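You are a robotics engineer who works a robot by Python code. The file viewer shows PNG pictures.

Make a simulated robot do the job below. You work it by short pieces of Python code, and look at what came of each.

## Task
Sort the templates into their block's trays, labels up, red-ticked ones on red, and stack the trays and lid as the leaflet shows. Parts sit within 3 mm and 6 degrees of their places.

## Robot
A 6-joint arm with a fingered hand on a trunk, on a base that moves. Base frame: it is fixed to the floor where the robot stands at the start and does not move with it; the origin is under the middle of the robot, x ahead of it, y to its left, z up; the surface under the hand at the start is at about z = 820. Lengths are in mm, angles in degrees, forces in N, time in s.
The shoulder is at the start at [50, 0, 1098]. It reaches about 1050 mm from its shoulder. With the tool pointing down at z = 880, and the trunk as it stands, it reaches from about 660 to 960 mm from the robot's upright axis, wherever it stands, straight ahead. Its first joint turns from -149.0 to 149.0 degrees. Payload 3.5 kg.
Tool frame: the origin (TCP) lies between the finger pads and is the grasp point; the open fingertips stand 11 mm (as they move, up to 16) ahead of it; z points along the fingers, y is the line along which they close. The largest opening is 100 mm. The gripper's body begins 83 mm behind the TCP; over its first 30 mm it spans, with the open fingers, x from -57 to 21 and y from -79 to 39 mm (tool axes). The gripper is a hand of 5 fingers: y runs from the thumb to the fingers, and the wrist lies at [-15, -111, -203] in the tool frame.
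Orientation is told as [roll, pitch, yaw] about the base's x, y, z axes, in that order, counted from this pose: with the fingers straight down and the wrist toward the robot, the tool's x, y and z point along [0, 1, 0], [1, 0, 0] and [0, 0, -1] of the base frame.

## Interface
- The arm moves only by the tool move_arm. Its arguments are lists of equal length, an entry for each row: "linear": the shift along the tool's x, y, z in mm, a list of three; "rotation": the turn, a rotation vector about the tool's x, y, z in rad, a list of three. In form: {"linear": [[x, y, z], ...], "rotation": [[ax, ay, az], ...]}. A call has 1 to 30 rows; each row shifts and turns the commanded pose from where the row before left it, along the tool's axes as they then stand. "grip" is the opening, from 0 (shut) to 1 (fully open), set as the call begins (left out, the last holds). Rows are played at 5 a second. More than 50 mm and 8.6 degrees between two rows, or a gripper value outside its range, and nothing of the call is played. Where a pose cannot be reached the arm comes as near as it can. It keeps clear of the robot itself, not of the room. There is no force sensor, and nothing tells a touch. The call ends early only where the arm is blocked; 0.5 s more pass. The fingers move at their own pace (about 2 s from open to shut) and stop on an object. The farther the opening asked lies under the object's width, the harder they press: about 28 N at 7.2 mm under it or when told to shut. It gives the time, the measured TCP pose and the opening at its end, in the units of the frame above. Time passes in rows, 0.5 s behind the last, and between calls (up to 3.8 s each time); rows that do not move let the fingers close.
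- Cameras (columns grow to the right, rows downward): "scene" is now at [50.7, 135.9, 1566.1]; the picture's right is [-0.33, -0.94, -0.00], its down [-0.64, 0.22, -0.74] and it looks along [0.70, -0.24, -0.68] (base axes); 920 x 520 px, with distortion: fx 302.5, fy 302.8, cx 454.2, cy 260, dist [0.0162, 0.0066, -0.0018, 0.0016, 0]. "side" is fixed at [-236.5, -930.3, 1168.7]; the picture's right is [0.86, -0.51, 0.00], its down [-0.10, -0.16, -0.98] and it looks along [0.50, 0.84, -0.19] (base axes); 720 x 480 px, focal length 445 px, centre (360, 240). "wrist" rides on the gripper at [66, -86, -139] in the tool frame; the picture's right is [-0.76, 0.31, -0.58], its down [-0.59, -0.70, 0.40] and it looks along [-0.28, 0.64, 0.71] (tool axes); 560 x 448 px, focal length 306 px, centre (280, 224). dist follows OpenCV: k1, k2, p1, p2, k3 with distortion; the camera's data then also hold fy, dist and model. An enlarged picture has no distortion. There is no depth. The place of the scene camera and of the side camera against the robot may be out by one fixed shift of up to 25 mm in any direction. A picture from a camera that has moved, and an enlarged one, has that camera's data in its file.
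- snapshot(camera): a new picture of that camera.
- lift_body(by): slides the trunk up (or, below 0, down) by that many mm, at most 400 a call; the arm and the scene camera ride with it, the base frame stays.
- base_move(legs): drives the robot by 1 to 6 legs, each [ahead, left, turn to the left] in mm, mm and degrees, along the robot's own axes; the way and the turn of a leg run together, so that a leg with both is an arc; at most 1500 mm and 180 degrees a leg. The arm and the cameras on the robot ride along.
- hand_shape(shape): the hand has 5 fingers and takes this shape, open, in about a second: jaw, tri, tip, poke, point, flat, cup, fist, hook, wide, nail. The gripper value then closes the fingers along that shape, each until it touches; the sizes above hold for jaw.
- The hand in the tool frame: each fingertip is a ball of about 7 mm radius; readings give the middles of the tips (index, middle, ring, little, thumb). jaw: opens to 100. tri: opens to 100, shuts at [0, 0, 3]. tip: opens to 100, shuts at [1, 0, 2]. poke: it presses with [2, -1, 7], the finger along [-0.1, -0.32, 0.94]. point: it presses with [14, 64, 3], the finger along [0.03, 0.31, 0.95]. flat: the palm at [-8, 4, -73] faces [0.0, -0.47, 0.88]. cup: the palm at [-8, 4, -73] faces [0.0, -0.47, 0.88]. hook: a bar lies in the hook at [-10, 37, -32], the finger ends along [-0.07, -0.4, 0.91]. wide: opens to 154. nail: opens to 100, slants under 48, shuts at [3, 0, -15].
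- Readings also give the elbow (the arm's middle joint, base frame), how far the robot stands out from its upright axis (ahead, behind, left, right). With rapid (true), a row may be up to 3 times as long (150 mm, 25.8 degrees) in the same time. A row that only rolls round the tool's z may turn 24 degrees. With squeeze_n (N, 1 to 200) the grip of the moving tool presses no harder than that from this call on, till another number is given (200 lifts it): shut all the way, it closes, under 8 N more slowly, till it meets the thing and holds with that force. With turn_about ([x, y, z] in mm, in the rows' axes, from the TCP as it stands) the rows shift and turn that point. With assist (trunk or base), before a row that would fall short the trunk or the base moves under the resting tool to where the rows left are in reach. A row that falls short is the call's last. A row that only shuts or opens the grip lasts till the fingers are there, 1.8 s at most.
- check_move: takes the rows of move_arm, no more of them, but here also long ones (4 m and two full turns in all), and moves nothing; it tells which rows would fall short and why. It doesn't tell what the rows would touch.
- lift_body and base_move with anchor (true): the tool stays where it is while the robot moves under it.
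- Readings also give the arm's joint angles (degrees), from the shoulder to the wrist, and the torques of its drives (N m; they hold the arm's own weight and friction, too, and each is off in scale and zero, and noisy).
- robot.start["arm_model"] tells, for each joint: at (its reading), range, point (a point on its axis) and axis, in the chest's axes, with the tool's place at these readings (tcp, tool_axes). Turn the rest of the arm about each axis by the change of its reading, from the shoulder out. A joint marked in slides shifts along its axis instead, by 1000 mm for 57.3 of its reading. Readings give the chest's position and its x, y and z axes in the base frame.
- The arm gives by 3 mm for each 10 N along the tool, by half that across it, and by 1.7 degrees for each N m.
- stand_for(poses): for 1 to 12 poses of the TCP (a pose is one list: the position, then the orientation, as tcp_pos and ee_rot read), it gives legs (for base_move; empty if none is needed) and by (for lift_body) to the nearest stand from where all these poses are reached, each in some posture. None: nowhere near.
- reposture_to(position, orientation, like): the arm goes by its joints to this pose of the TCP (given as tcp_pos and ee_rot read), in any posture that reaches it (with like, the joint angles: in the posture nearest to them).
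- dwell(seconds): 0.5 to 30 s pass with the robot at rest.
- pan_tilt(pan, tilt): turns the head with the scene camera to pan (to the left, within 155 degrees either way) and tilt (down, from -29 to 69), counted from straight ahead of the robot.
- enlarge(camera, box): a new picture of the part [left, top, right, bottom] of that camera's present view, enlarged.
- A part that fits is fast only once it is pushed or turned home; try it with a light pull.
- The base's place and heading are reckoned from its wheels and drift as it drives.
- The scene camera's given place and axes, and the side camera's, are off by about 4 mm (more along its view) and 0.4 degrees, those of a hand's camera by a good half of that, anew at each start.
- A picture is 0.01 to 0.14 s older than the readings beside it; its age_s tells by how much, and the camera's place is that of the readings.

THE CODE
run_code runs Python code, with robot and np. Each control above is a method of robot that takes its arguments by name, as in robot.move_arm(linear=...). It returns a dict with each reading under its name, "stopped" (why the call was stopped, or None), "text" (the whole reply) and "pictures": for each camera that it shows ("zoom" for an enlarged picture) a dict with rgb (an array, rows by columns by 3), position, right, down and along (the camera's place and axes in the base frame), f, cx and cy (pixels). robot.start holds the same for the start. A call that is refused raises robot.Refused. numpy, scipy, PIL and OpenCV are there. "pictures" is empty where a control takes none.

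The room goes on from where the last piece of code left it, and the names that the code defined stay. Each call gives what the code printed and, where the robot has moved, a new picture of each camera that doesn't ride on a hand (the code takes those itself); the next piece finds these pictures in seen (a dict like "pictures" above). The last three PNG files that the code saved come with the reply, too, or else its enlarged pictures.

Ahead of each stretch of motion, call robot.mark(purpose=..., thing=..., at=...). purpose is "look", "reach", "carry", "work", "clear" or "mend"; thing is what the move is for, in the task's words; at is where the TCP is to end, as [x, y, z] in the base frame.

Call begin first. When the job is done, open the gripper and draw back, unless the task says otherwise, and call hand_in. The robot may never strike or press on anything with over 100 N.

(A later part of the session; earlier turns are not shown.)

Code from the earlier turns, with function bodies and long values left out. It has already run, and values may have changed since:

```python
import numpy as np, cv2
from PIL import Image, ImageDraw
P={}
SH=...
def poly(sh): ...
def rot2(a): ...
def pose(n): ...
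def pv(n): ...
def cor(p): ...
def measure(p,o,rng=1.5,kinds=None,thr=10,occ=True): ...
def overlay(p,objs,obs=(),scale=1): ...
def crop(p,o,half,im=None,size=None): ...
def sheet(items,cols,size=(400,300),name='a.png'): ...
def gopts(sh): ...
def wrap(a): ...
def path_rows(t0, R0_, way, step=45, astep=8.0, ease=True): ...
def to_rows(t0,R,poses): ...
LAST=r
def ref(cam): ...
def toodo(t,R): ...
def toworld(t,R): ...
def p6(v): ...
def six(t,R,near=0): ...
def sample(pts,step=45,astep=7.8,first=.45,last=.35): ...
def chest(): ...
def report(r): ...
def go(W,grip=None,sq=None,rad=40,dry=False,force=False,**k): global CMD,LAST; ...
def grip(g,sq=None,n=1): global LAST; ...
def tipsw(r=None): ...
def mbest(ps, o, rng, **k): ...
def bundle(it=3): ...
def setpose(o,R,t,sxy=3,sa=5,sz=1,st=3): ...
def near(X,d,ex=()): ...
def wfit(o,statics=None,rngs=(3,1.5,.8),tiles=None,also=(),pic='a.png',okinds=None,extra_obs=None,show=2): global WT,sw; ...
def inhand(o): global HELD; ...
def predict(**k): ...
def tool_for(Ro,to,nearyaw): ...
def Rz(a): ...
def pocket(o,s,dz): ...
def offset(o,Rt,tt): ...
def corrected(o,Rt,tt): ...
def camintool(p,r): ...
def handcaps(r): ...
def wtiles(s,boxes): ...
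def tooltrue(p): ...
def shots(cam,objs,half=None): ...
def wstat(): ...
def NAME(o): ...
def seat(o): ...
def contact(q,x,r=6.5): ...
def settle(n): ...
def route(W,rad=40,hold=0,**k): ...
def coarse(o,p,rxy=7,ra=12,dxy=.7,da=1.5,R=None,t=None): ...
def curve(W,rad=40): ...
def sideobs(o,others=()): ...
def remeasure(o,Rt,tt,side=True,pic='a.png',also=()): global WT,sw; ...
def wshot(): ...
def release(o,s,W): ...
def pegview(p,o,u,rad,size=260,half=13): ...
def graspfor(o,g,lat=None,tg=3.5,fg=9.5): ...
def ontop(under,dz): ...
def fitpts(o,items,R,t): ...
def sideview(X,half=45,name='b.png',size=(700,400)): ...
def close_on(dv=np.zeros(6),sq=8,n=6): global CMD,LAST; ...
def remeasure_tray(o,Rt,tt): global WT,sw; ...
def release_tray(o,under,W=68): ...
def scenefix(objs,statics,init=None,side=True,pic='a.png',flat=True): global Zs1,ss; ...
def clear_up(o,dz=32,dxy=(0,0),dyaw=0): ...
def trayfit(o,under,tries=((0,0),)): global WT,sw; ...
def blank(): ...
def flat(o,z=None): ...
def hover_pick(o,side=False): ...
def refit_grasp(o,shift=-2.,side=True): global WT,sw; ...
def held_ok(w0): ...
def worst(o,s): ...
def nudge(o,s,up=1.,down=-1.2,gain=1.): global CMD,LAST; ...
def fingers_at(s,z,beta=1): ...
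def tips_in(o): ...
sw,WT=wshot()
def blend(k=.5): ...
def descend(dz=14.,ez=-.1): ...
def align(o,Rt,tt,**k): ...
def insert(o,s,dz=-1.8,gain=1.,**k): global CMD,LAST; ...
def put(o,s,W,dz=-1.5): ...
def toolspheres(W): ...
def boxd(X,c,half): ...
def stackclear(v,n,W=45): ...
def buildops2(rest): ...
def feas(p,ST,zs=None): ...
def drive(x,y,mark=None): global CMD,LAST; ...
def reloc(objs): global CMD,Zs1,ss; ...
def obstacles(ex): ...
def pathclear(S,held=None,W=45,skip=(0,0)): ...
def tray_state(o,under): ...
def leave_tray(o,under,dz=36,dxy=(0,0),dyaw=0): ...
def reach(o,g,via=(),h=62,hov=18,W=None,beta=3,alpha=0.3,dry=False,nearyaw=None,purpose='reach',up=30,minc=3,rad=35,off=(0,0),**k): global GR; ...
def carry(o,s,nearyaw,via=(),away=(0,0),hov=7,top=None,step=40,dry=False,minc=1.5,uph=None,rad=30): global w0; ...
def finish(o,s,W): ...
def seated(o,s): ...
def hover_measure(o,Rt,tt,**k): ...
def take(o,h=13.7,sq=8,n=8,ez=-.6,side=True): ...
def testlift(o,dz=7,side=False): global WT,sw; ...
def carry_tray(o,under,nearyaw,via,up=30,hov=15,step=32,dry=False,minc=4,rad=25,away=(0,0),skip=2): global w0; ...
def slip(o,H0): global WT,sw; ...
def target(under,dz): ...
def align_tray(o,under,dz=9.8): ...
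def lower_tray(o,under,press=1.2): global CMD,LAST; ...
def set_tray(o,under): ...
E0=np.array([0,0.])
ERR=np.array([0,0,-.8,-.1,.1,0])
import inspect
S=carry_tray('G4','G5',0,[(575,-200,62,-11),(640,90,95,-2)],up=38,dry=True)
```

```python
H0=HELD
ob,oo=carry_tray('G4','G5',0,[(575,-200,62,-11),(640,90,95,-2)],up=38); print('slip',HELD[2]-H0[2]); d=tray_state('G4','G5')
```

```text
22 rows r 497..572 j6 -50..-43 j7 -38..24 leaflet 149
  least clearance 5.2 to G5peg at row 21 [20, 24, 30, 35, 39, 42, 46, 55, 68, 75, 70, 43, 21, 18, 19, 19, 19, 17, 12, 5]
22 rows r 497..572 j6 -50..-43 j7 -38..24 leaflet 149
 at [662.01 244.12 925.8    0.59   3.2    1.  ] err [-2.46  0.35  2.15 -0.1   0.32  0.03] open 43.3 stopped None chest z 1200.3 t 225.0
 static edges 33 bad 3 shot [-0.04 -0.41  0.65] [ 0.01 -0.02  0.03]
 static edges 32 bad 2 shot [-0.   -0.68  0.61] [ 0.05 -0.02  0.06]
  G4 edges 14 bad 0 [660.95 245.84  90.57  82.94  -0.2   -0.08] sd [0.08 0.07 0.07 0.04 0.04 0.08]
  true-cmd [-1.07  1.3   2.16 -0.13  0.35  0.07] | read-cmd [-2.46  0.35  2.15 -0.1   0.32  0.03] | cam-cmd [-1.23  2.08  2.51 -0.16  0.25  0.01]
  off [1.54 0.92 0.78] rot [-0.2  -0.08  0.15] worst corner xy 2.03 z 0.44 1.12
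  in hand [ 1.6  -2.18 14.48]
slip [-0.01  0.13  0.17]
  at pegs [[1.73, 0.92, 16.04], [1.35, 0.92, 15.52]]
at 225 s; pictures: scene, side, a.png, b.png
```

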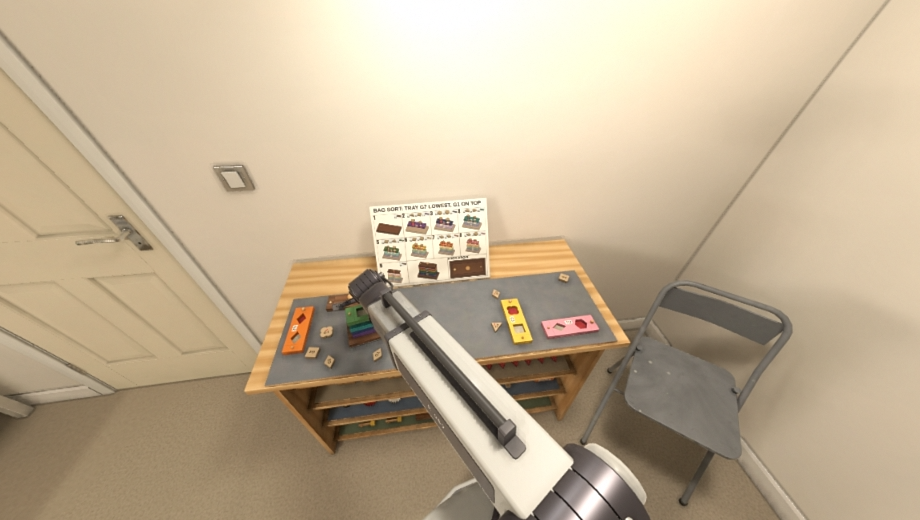

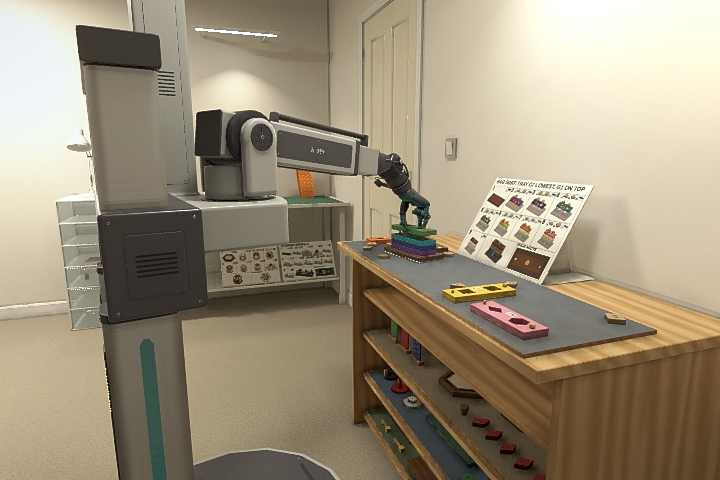

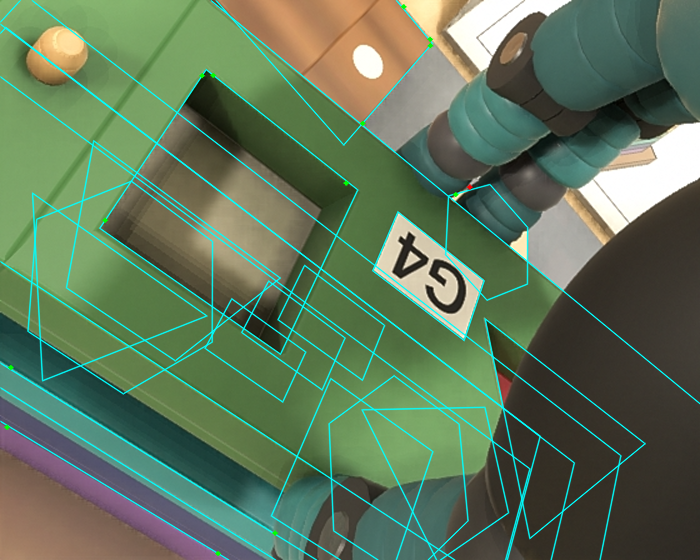

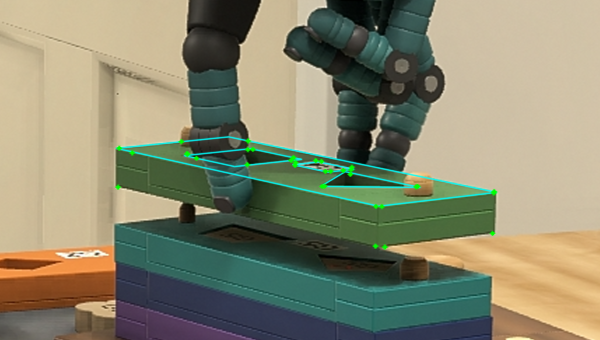

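```python
E0[:]=[-2.0,.8]
d=set_tray('G4','G5')
```

```text
step [-1.2  -0.55 -5.99 -0.3  -0.2   0.07]
1 rows r 561..561 j6 -49..-49 j7 25..25 leaflet 161
 at [662.91 243.02 919.4    0.59   3.2    1.  ] err [-0.35 -0.2   1.74  0.19  0.52 -0.04] open 43.3 stopped None chest z 1200.3 t 225.6
 static edges 31 bad 2 shot [-0.99  0.51 -0.26] [-0.02  0.    0.01]
 static edges 30 bad 2 shot [-1.08  0.56 -0.26] [-0.02 -0.02  0.  ]
  G4 edges 14 bad 0 [659.55 244.52  90.57  75.84  -0.26  -0.15] sd [0.07 0.08 0.07 0.04 0.04 0.08]
  true-cmd [-1.39  0.61  1.24  0.18  0.55 -0.07] | read-cmd [-0.35 -0.2   1.74  0.19  0.52 -0.04] | cam-cmd [-0.76  0.37  2.01  0.14  0.57 -0.04]
  off [ 0.1  -0.68 -1.12] rot [-0.26 -0.15  0.3 ] worst corner xy 0.99 z -1.58 -0.66
  in hand [ 1.53 -2.07 14.68]
  at pegs [[0.33, -0.4, 9.01], [-0.05, -0.4, 8.35]]
step [ 0.06  0.56 -8.69 -0.29 -0.26  0.15]
 at [660.71 243.92 908.8    0.09   2.8    0.7 ] err [-2.61  0.13  1.03 -0.01  0.38 -0.49] open 43.3 stopped None chest z 1200.3 t 226.7
 static edges 27 bad 2 shot [ 0.95 -1.41  0.07] [0.03 0.09 0.01]
 static edges 27 bad 1 shot [ 0.68 -1.4  -0.01] [0.02 0.04 0.01]
  G4 edges 14 bad 0 [659.39 245.29  90.16  67.29   0.09  -0.13] sd [0.06 0.09 0.07 0.04 0.04 0.09]
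  true-cmd [-1.55  0.7   2.31 -0.02  0.36 -0.43] | read-cmd [-2.61  0.13  1.03 -0.01  0.38 -0.49] | cam-cmd [-2.73  0.48  1.89 -0.05  0.37 -0.44]
  off [-0.06  0.09  0.12] rot [ 0.09 -0.13 -0.11] worst corner xy 0.27 z -0.08 0.32
  in hand [ 1.5  -2.19 14.41]
  at pegs [[-0.35, 0.37, 0.0], [0.31, 0.37, 0.24]]
at 227 s; pictures: scene, side, b.png
```

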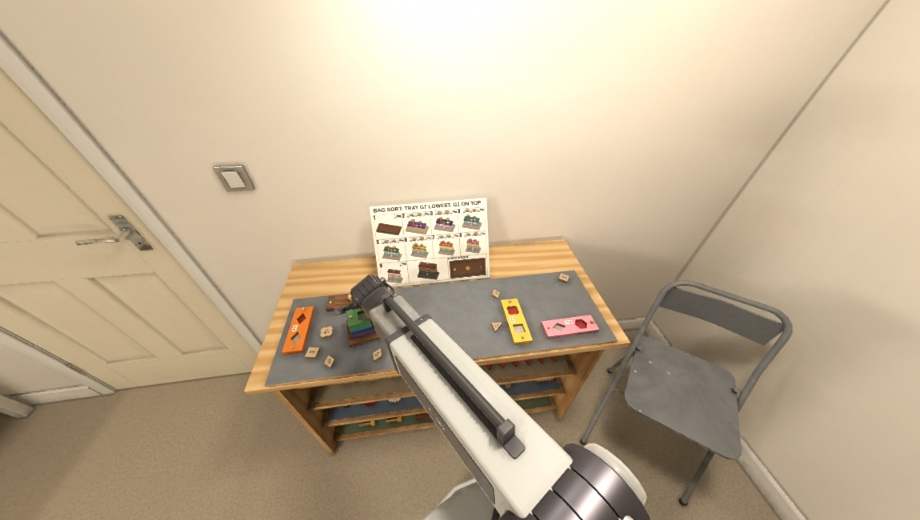

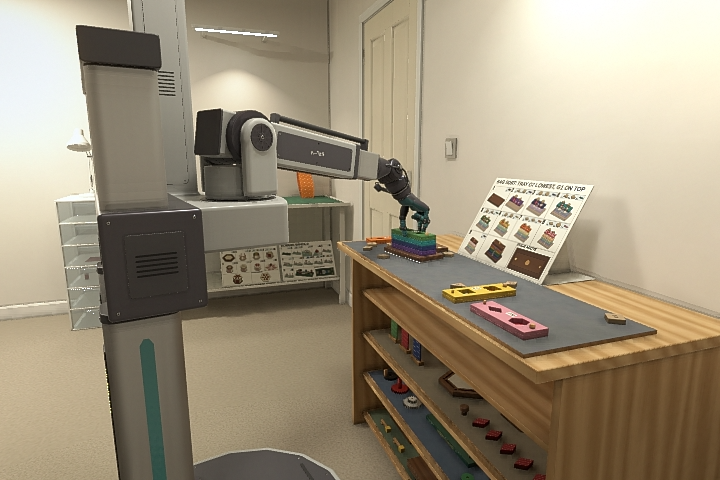

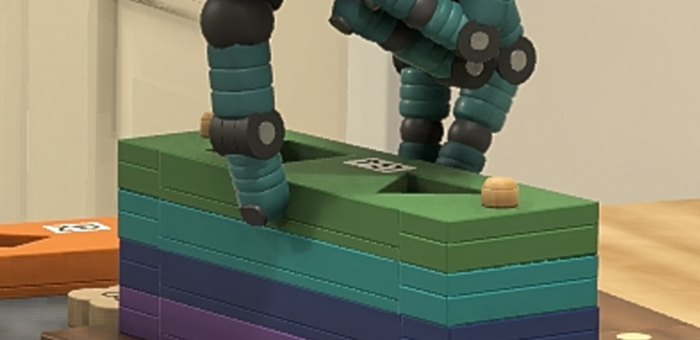

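```python
ob=leave_tray('G4','G5',dz=34,dxy=(-2,-6))
print(pv('G4'),poly(SH['G4r']))
for g in gopts(SH['G4r']): print(np.round(g[0],1),g[1].round(1),round(g[2],1),g[3],'pick yaw',wrap(pv('G4r')[2]+g[0]).round(0),'place yaw',wrap(90+g[0]).round(0))
```

```text
at [661.52 242.82 908.9    0.09   2.8    0.7 ] err [-1.81 -0.97  1.13 -0.01  0.38 -0.49] open 85.6 stopped None chest z 1200.3 t 228.5
 tips [[8.9, 49.1, 2.1], [-7.9, 49.1, 4.2], [-0.3, -50.4, 2.8]]
2 rows r 554..561 j6 -52..-50 j7 23..25 leaflet 162
 at [661.22 238.72 943.2    0.09   2.8    0.7 ] err [-0.1   0.93  1.43 -0.01  0.38 -0.49] open 85.7 stopped None chest z 1200.3 t 229.5
 static edges 35 bad 1 shot [-0.82  0.47 -1.06] [ 0.01 -0.03  0.06]
  G4 edges 13 bad 3 [659.34 245.34  90.27  66.98   0.03   0.02] sd [0.07 0.08 0.05 0.04 0.04 0.09]
  at pegs [[-0.25, 0.42, -0.23], [0.12, 0.42, -0.15]]
[659.34 245.34  90.27  67.16   0.     0.  ] [[-21.1   -9.37]
 [ 21.1   -9.37]
 [  0.    18.73]]
270.0 [0.  4.7] 28.1 thumbvertex pick yaw -145.0 place yaw 0.0
90.0 [0.  2.7] 22.1 nest pick yaw 35.0 place yaw -180.0
36.9 [-7.6  0.8] 33.7 thumbvertex pick yaw -18.0 place yaw 127.0
216.9 [-6.  2.] 27.7 nest pick yaw 162.0 place yaw -53.0
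143.1 [7.6 0.8] 33.7 thumbvertex pick yaw 88.0 place yaw -127.0
323.1 [6. 2.] 27.7 nest pick yaw -92.0 place yaw 53.0
at 229 s; pictures: scene, side, b.png
```

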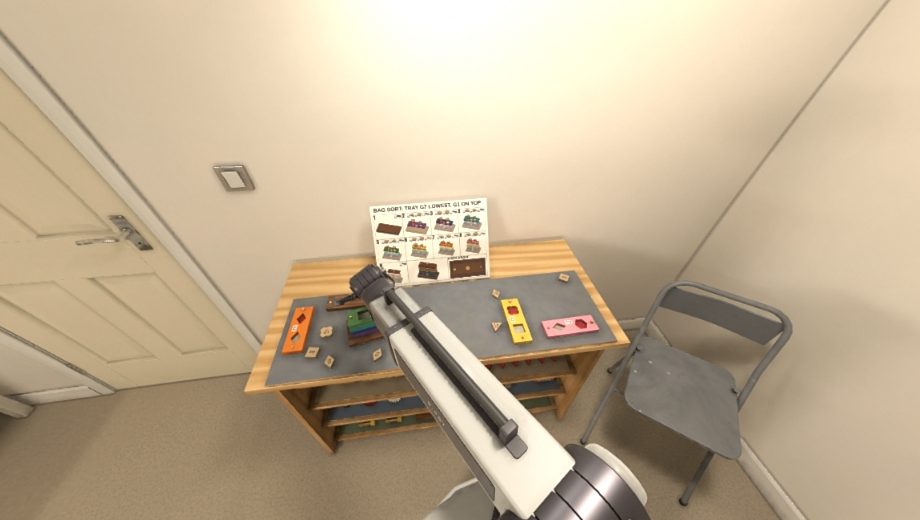

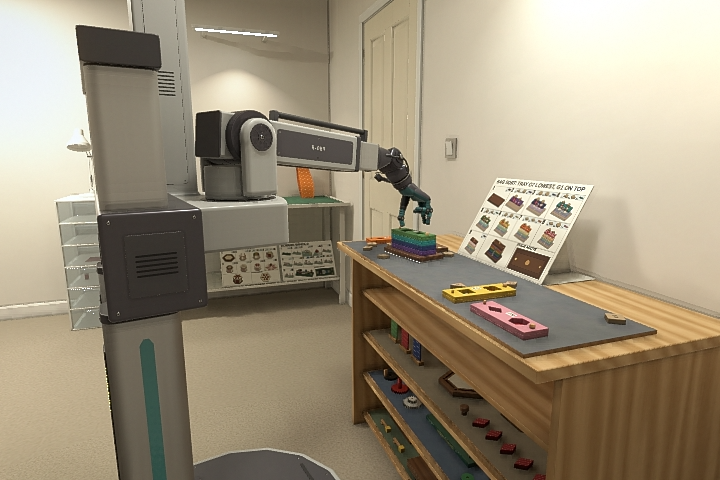

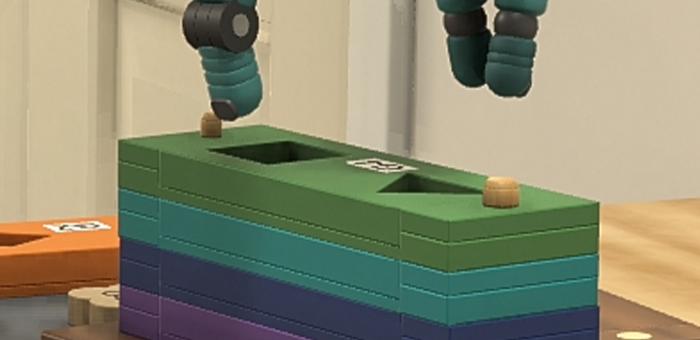

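```python
o='G4r'
for fg,tg in [(9.5,3.5),(6,3.5),(4.5,3.5),(4.5,5)]:
    c,yaw,W=graspfor(o,323,fg=fg,tg=tg); v=np.r_[c,P['z0']+14,yaw,3,.3]; print(fg,tg,c,yaw,W)
    O=obstacles([o]); TS=toolspheres(W); t,R=p6(v); X=t+TS[:,:3]@R.T
    print('   ',sorted([(round(float((boxd((X-cc)@Ro,0,half)-TS[:,3]).min()),1),k,int((boxd((X-cc)@Ro,0,half)-TS[:,3]).argmin())) for k,Ro,cc,half in O])[:3])
print(TS.round(0)[[0,1,2,3,4,5,6,7,12,13,14,15]])
ss,Zs=shots('scene',['G4r','G3']) ; sheet([(Zs['G4r'],'G4r',60,['G4r','G3'],[]),(Zs['G3'],'G3',120,['G4r','G3'],[])],2,(500,400),'a.png')
```

```text
9.5 3.5 [ 535.62 -122.91] -91.5633276691687 41.650000000002606
    [(-5.2, 'G3', 13), (41.5, 'G3peg', 35), (53.2, 'G3peg', 7)]
6 3.5 [ 535.66 -121.16] -91.5633276691687 38.150000000002606
    [(-1.7, 'G3', 14), (41.9, 'G3peg', 35), (54.2, 'G3peg', 7)]
4.5 3.5 [ 535.69 -120.41] -91.5633276691687 36.650000000002606
    [(-0.8, 'G3', 14), (42.1, 'G3peg', 35), (54.7, 'G3peg', 7)]
4.5 5 [ 535.71 -119.66] -91.5633276691687 38.150000000002606
    [(-0.8, 'G3', 14), (42.3, 'G3peg', 35), (54.9, 'G3peg', 7)]
[[  9.  27.   4.   7.]
 [  9.  29.  -1.   7.]
 [  9.  31.  -7.   8.]
 [  9.  34. -12.   8.]
 [  9.  34. -12.   8.]
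 [  9.  37. -19.   9.]
 [  9.  40. -27.  10.]
 [  9.  44. -34.  11.]
 [ -9.  27.   4.   7.]
 [ -9.  29.  -1.   7.]
 [ -9.  31.  -7.   8.]
 [ -9.  34. -12.   8.]]
at 229 s; pictures: a.png
```

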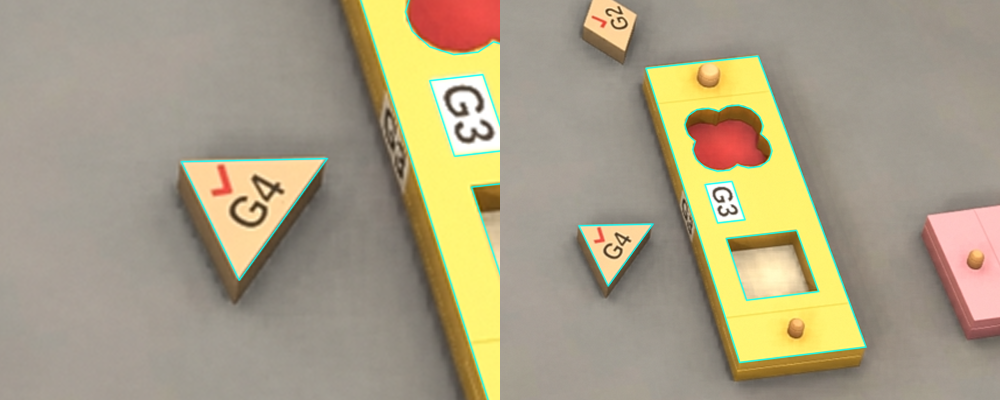

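```python
ERR[:3]=[-2,.8,1.2]
S=reach('G4r',323,up=0,fg=3.2,tg=6,hov=21,via=[np.array([625,110,P['z0']+13+104,-28,3,.3])],dry=True); print(np.round(S,1))
```

```text
grasp [ 535.74 -118.51] -91.5633276691687 opening 37.9
14 rows r 498..547 j6 -79..-52 j7 27..92 leaflet 174
  least clearance 8.8 to G3 at row 13 [18, 13, 15, 41, 63, 87, 109, 112, 88, 70, 60, 50, 22, 8]
[[ 656.8  221.8  942.2   -3.4    2.5    1.1]
 [ 647.7  190.   943.1  -10.4    2.6    0.9]
 [ 637.7  154.5  944.1  -18.2    2.8    0.6]
 [ 627.5  120.1  944.2  -26.     2.9    0.4]
 [ 617.    89.3  941.3  -33.8    3.     0.3]
 [ 606.3   60.9  936.4  -41.6    3.     0.3]
 [ 595.6   32.7  931.2  -49.4    3.     0.3]
 [ 584.9    4.5  926.   -57.2    3.     0.3]
 [ 574.1  -23.7  920.9  -65.     2.9    0.3]
 [ 563.4  -51.8  915.7  -72.8    2.9    0.3]
 [ 552.7  -80.   910.6  -80.6    2.9    0.3]
 [ 542.  -108.2  901.7  -88.4    2.9    0.3]
 [ 537.7 -119.3  875.9  -91.5    2.9    0.3]
 [ 537.7 -119.3  860.2  -91.5    2.9    0.3]]
at 229 s; pictures: none, as the robot has not moved
```

```python
r=reach('G4r',323,up=0,fg=3.2,tg=6,hov=21,via=[np.array([625,110,P['z0']+13+104,-28,3,.3])]); ob=hover_pick('G4r',side=False)
```

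```text
grasp [ 535.74 -118.51] -91.5633276691687 opening 37.9
14 rows r 498..547 j6 -79..-52 j7 27..92 leaflet 174
  least clearance 8.8 to G3 at row 13 [18, 13, 15, 41, 63, 87, 109, 112, 88, 70, 60, 50, 22, 8]
14 rows r 498..547 j6 -79..-52 j7 27..92 leaflet 174
 at [ 533.8  -117.98  861.8   -91.31    2.6     0.  ] err [-3.94  1.32  1.64  0.16 -0.3  -0.3 ] open 38.2 stopped None chest z 1201.4 t 233.2
 static edges 43 bad 1 shot [-0.62 -0.06  0.3 ] [-0.06 -0.09 -0.03]
  G4r edges 4 bad 0 [ 532.21 -116.3   -54.79    0.      0.      0.  ] sd [0.1  0.09 0.15 0.   0.   0.  ]
  true-cmd [-2.92  0.62  1.2   0.19 -0.24 -0.45] | read-cmd [-3.94  1.32  1.64  0.16 -0.3  -0.3 ] | cam-cmd [-2.51  0.49  1.5   0.25 -0.22 -0.39]
at 233 s; pictures: scene, side, a.png
```

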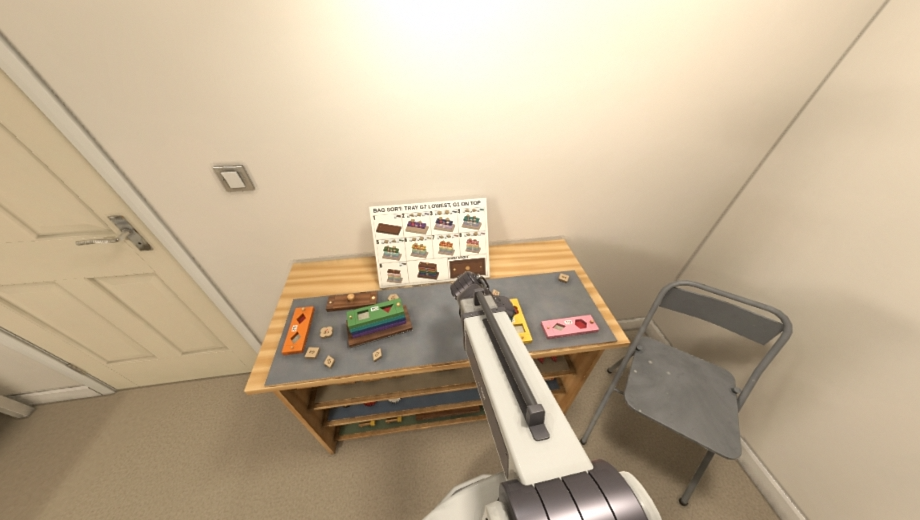

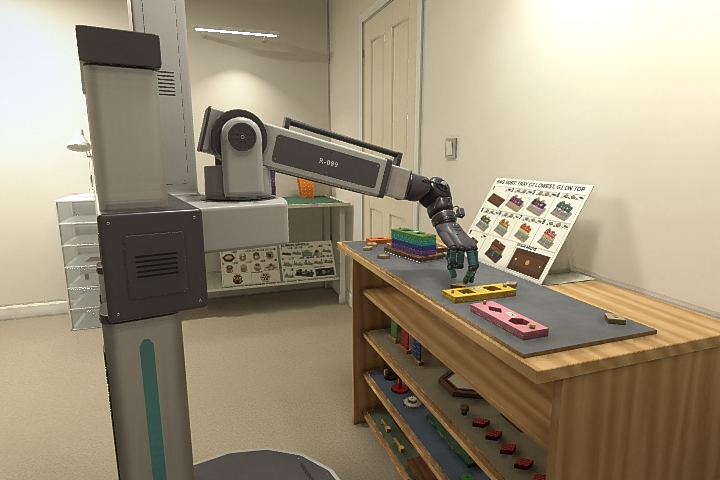

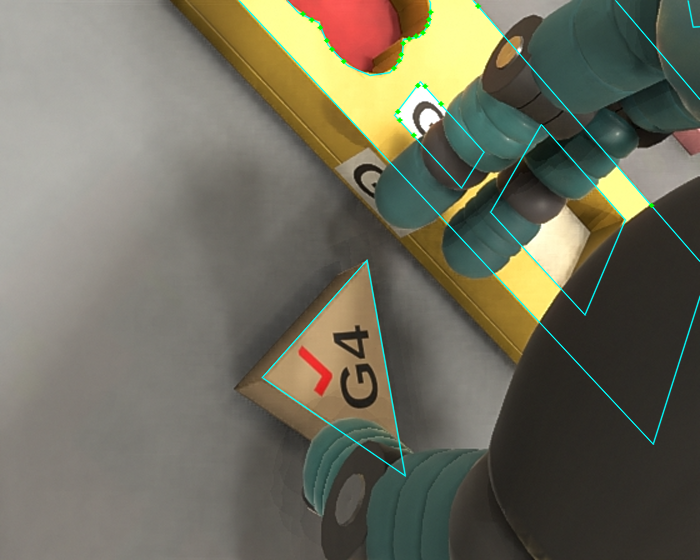

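```python
E0[:]=[-2.7,.8]
ob,oo=take('G4r',14.0,8,11,ez=1.0,side=False)
```

```text
step [  0.95   0.03 -18.8   -0.41   0.34   0.45]
3 rows r 531..537 j6 -76..-76 j7 93..93 leaflet 188
 at [ 535.4  -117.88  843.5   -91.71    2.8     0.5 ] err [-3.29  1.4   2.14  0.16 -0.44 -0.25] open 38.2 stopped None chest z 1201.4 t 234.1
 static edges 45 bad 0 shot [-0.64 -0.64  0.22] [ 0.02 -0.09  0.01]
  true-cmd [-1.7   1.44  2.25  0.09 -0.36 -0.32] | read-cmd [-3.29  1.4   2.14  0.16 -0.44 -0.25] | cam-cmd [-1.2   2.38  2.69  0.07 -0.42 -0.31]
  to grasp [1.07 0.69] height 15.25
 at [ 537.8  -116.78  842.2   -91.71    2.8     0.5 ] err [-0.89  2.5   2.47  0.16 -0.44 -0.25] open 18.1 stopped None chest z 1201.4 t 237.0
 tips [[9.4, 7.1, 2.2], [-9.2, 19.9, 3.7], [-0.2, -19.5, 3.3]]
 static edges 42 bad 0 shot [ 0.52 -0.11  0.77] [ 0.08 -0.08  0.  ]
  coarse 2.26 -9.0 [-2.1 -0.7  0. ]
 static edges 42 bad 0 shot [ 0.52 -0.1   0.77] [ 0.07 -0.08 -0.  ]
  G4r edges 4 bad 1 [ 530.06 -114.8   -65.69    0.02    0.05    0.87] sd [0.28 0.27 0.3  0.29 0.79 0.7 ]
  true-cmd [-1.47  1.53  2.35  0.09 -0.33 -0.29] | read-cmd [-0.89  2.5   2.47  0.16 -0.44 -0.25] | cam-cmd [-0.27  1.74  2.39  0.16 -0.38 -0.33]
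  in hand [-6.54 -2.61 14.07]
  tips in part [[16.0, 10.4, 11.2], [19.3, -12.0, 10.3], [-12.1, 13.4, 10.7]]
at 237 s; pictures: scene, side, a.png
```

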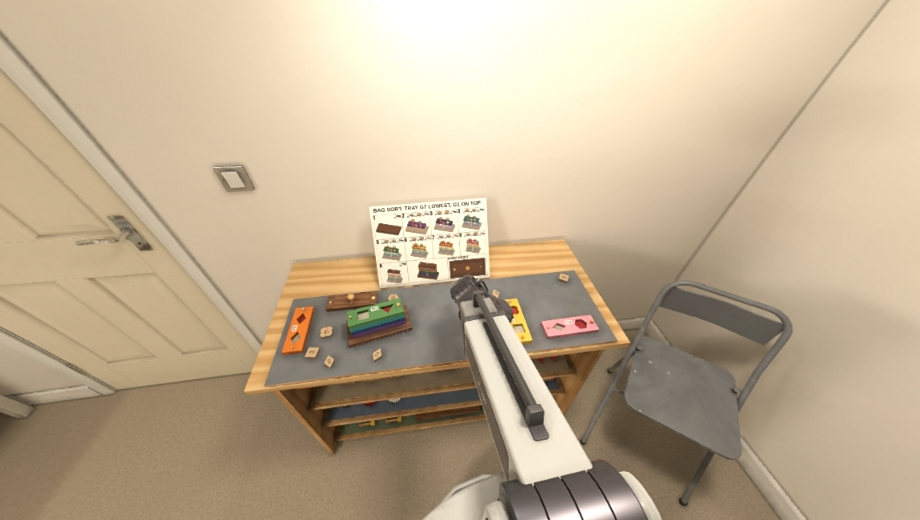

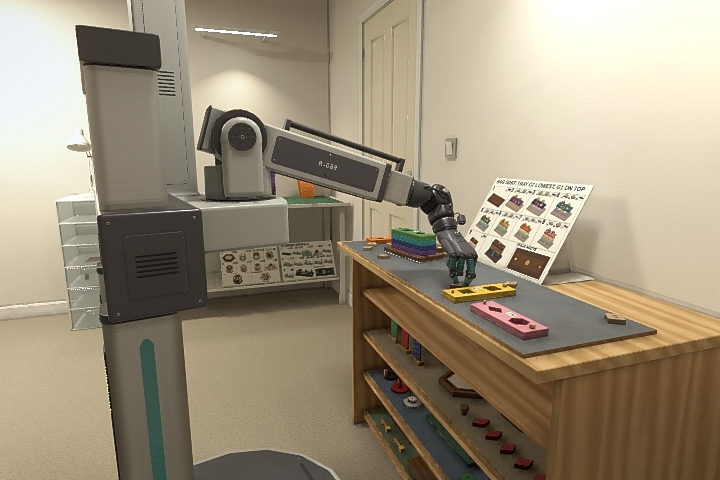

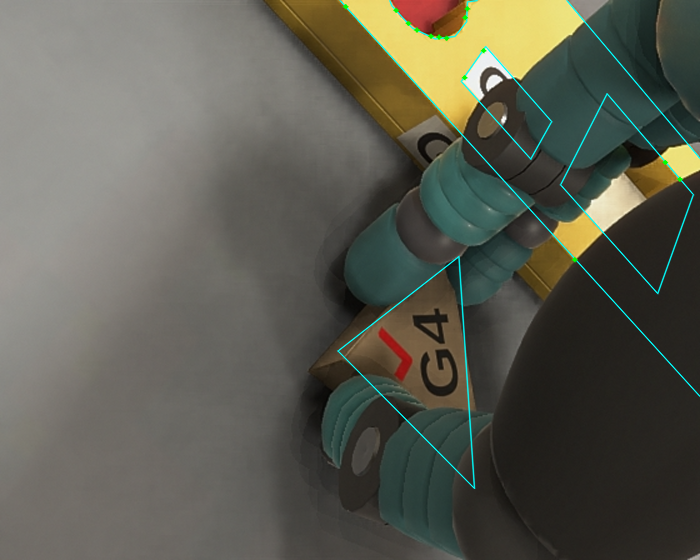

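```python
a=overlay(WT[2],[],[],2); b=overlay(WT[2],['G4r'],oo,2)
u,h=crop(WT[2],'G4r',36); 
f=lambda im: cv2.getRectSubPix(im,(600,600),(float(u[0]*2),float(u[1]*2)))
print(a.shape,u,h,[ (m['res'].round(1)) for m in oo])
Image.fromarray(np.hstack([f(a),f(b)])).save('a.png')
sideview(pose('G4r')[1]+[0,0,10],45,'b.png')
print(len(WT))
```

```text
(896, 1120, 3) [341.44 289.8 ] 154.54076541983795 [array([-0.2,  0.3]), array([ 2., -1.]), array([ 0.5, -0.6]), array([ 1. , -5.6])]
6
at 237 s; pictures: a.png, b.png
```

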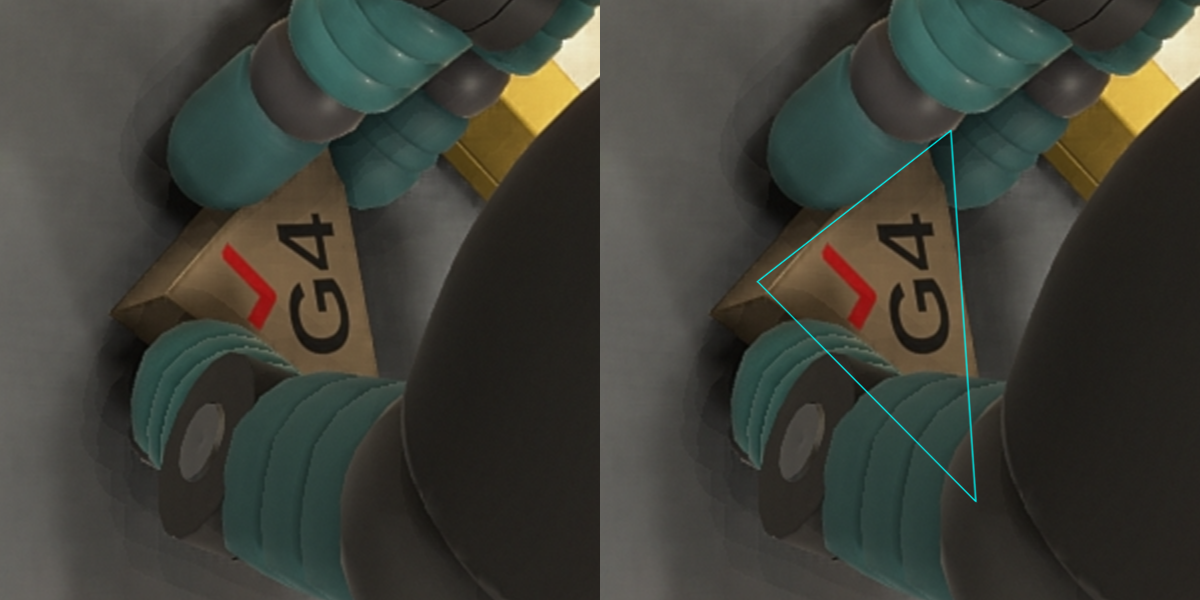

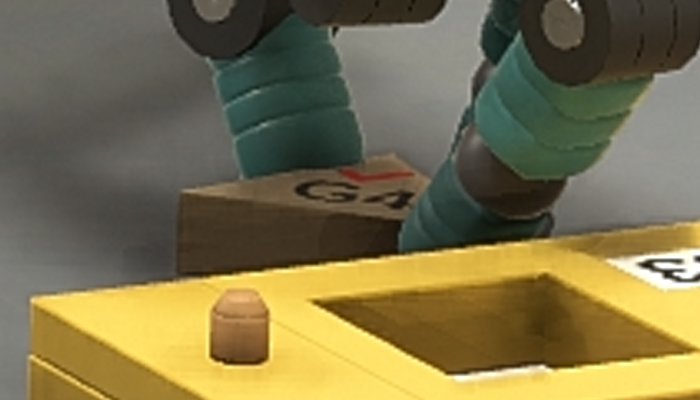

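```python
def backp(p,uv,z):
    q=cor(p); d=q['along']+q['right']*(uv[0]-q['cx'])/q['f']+q['down']*(uv[1]-q['cy'])/q['f']
    return q['position']+d*(z-q['position'][2])/d[2]
def fromcrop(xy): return (np.array(xy,float)-299.5)/2+u
zt=P['z0']+11
A=backp(WT[2],fromcrop((165,295)),zt); B=backp(WT[2],fromcrop((328,147)),zt); C=backp(WT[2],fromcrop((378,375)),zt)
print(A,B,C,np.linalg.norm(A-B))
e=(B-C)[:2]; ang=np.degrees(np.arctan2(e[1],e[0])); t0=A[:2]-rot2(ang)@[0,18.73]; print(ang,t0)
setpose('G4r',Rz(ang),np.r_[t0,P['z0']],2,4,.3,1.)
ob,oo=wfit('G4r',tiles=WT,rngs=(1.2,.8)); inhand('G4r'); print(tips_in('G4r').round(1))
```

```text
[ 546.05 -106.15  839.36] [ 532.75 -133.88  839.36] [ 516.99 -112.54  839.36] 30.750902161427888
-53.551473397244244 [ 530.98 -117.28]
 static edges 42 bad 0 shot [ 0.53 -0.11  0.76] [ 0.08 -0.08  0.  ]
  G4r edges 4 bad 0 [ 530.52 -116.33  -57.3    -0.07    0.4     0.01] sd [0.28 0.28 0.48 0.29 0.63 0.62]
  in hand [-6.04 -1.09 14.13]
[[ 15.8   8.6  11.1]
 [ 15.8 -14.1  10.6]
 [-11.6  15.7  10.5]]
at 237 s; pictures: a.png
```

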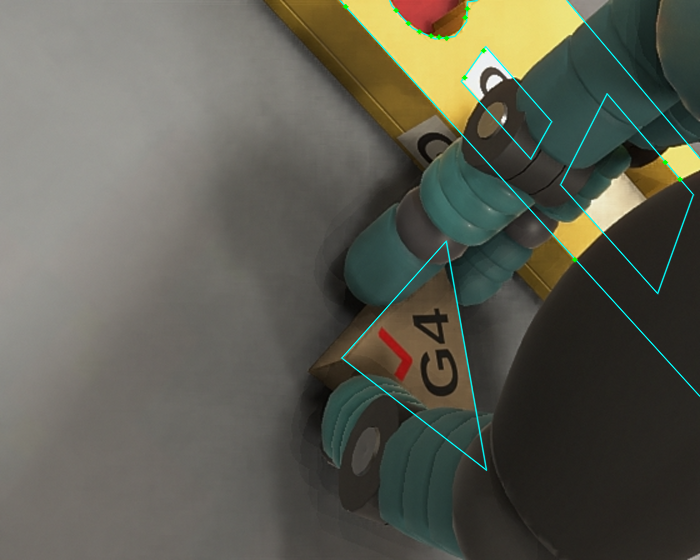

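```python
d=testlift('G4r',dz=12); sideview(pose('G4r')[1]+[0,0,6],45,'b.png')
```

```text
3 rows r 534..537 j6 -76..-76 j7 93..93 leaflet 189
 at [ 537.6  -119.78  853.9   -91.71    2.8     0.5 ] err [-1.08 -0.5   2.17  0.16 -0.44 -0.25] open 15.7 stopped None chest z 1201.4 t 238.2
 static edges 42 bad 0 shot [-0.55 -0.11  0.31] [ 0.06 -0.07  0.01]
 static edges 42 bad 0 shot [-0.57 -0.13  0.32] [ 0.07 -0.07  0.02]
  G4r edges 3 bad 0 [ 530.22 -117.72  -56.16   11.7     0.55   -0.63] sd [0.4  0.38 0.78 0.51 1.29 0.81]
  in hand [-6.28 -1.31 14.13]
  slip [-0.25 -0.22 -0.  ] [ 0.09  0.62 -1.15] 15.7
at 238 s; pictures: scene, side, a.png, b.png
```

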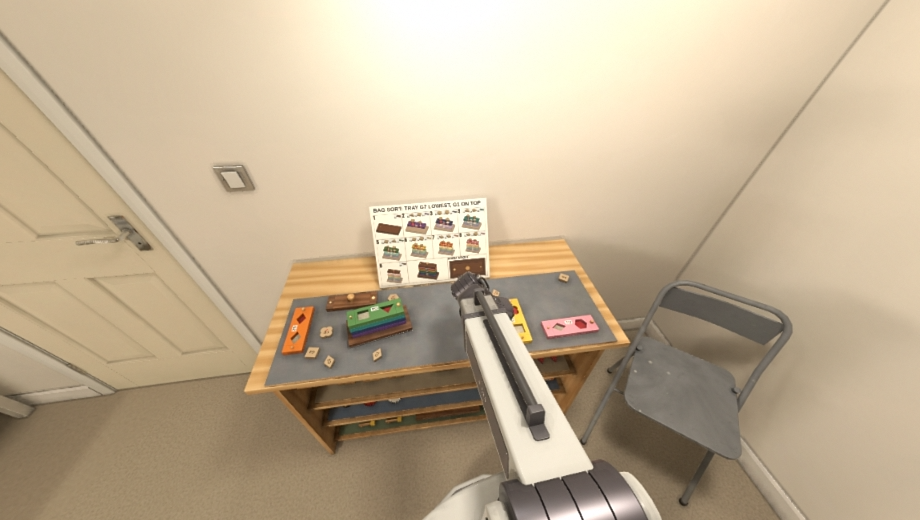

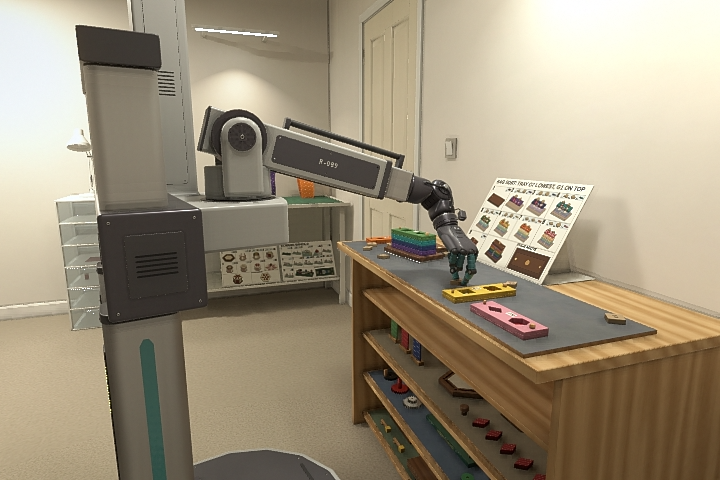

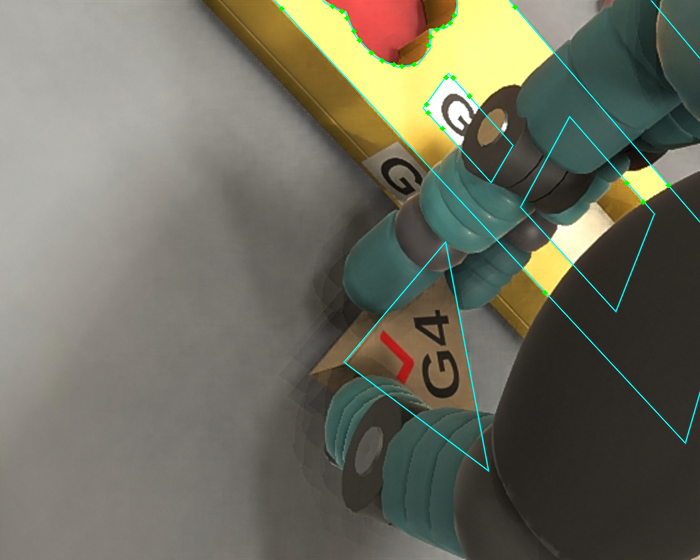

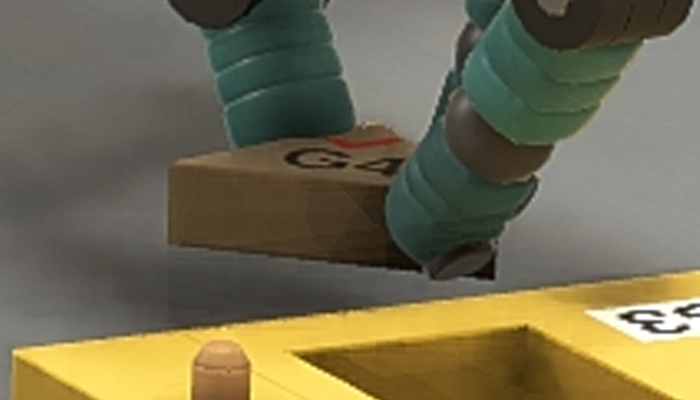

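```python
ERR[:3]=[-2.2,.3,1.6]
S=carry('G4r',0,53,uph=P['z0']+13+55,via=[np.array([615,90,P['z0']+13+112,5,3,.3])],dry=True); print(np.round(S[[0,1,2,5,10,15,-3,-2,-1]],1))
ob,oo=carry('G4r',0,53,uph=P['z0']+13+55,via=[np.array([615,90,P['z0']+13+112,5,3,.3])])
```

```text
22 rows r 497..574 j6 -78..-48 j7 -60..92 leaflet 166
  least clearance 5.4 to G4 at row 21 [46, 63, 80, 97, 115, 134, 142, 137, 124, 111, 96, 80, 64, 48, 35, 23, 17, 17, 16, 15, 5]
  end [658.26 213.1  930.7   54.74   3.42  -0.08]
[[ 538.7 -119.3  869.2  -91.9    3.2    0.8]
 [ 542.3 -109.4  895.5  -87.3    3.2    0.7]
 [ 548.3  -93.   903.5  -79.7    3.2    0.7]
 [ 582.3  -44.4  916.9  -57.     3.2    0.6]
 [ 627.9   38.6  939.2  -19.1    3.1    0.4]
 [ 627.4  124.1  952.6   18.8    3.1    0.2]
 [ 653.3  199.   950.1   49.     3.4   -0. ]
 [ 657.9  212.1  944.    54.3    3.4   -0.1]
 [ 658.3  213.1  930.7   54.7    3.4   -0.1]]
22 rows r 497..574 j6 -78..-48 j7 -60..92 leaflet 166
  least clearance 5.4 to G4 at row 21 [46, 63, 80, 97, 115, 134, 142, 137, 124, 111, 96, 80, 64, 48, 35, 23, 17, 17, 16, 15, 5]
  end [658.26 213.1  930.7   54.74   3.42  -0.08]
22 rows r 497..574 j6 -78..-48 j7 -60..92 leaflet 166
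 at [655.66 216.21 931.3   54.79   3.6    0.  ] err [-2.6   3.12  0.6   0.05  0.18  0.08] open 14.4 stopped None chest z 1201.4 t 243.2
 static edges 51 bad 1 shot [ 0.07 -0.07  0.21] [ 0.06 -0.03 -0.06]
  coarse 2.27 8.0 [0.5 2.5 0. ]
 static edges 50 bad 0 shot [ 0.06 -0.06  0.22] [ 0.06 -0.03 -0.06]
  G4r edges 3 bad 0 [662.66 211.27  90.66  88.94   0.96  -1.01] sd [0.25 0.25 0.7  0.15 0.5  0.54]
  true-cmd [-2.48  2.27  0.83 -0.02  0.21  0.02] | read-cmd [-2.6   3.12  0.6   0.05  0.18  0.08] | cam-cmd [-2.78  1.54  1.26  0.07  0.24 -0.04]
  off [ 1.53  3.05 -1.29] rot [ 0.95 -1.02  0.39] worst corner xy 3.54 z -1.62 -0.77
  in hand [-7.07  0.62 14.71]
at 243 s; pictures: scene, side, a.png, b.png
```

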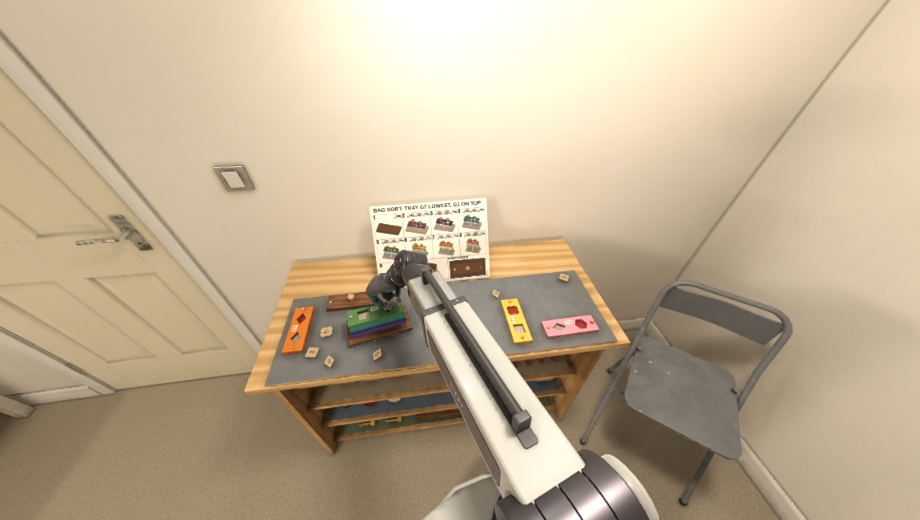

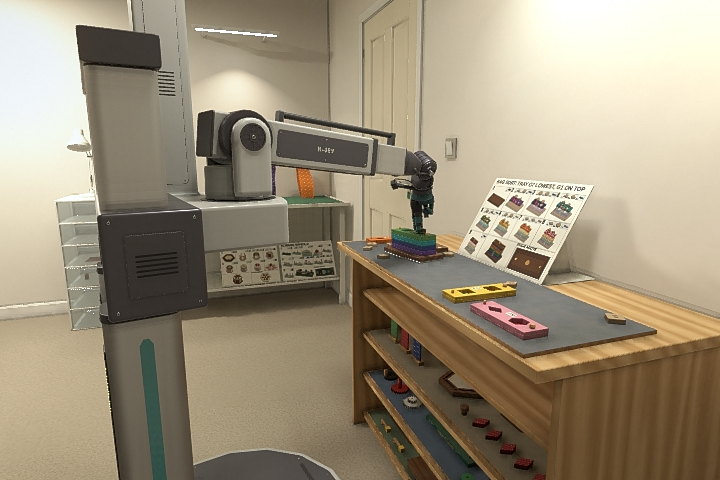

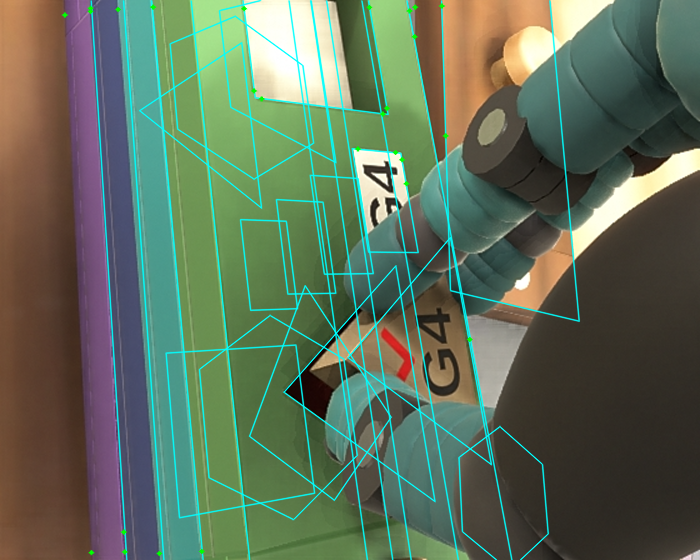

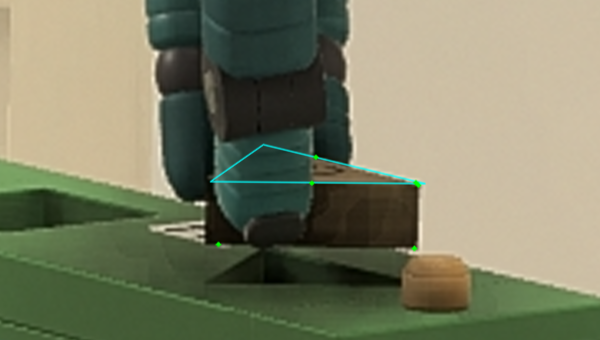

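```python
def look(o,others=(),half=34,sc=2,name='a.png',tile=2):
    global u
    p=WT[tile]; u,h=crop(p,o,half); g=lambda im: cv2.getRectSubPix(im,(600,600),(float(u[0]*sc),float(u[1]*sc)))
    Image.fromarray(np.hstack([g(overlay(p,[],[],sc)),g(overlay(p,[o,*others],[],sc))])).save(name)
look('G4r',['G4'])
f=sideobs('G4r'); p=f.p; us,hs=crop(p,'G4r',32); scs=600/(2*hs)
g=lambda im: cv2.getRectSubPix(im,(600,400),(float(us[0]*scs),float(us[1]*scs)))
Image.fromarray(np.hstack([g(overlay(p,[],[],scs)),g(overlay(p,['G4r','G4'],[],scs))])).save('b.png')
print(np.array(LAST['fingertips'])[[0,1,4]], tips_in('G4r').round(1)); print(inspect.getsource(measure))
```

```text
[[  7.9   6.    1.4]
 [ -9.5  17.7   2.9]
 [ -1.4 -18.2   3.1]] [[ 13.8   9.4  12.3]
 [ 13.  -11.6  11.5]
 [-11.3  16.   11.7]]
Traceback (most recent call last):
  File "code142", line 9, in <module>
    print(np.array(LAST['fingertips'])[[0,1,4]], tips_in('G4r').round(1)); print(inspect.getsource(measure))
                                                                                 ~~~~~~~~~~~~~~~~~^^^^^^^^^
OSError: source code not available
at 243 s; pictures: a.png, b.png
```

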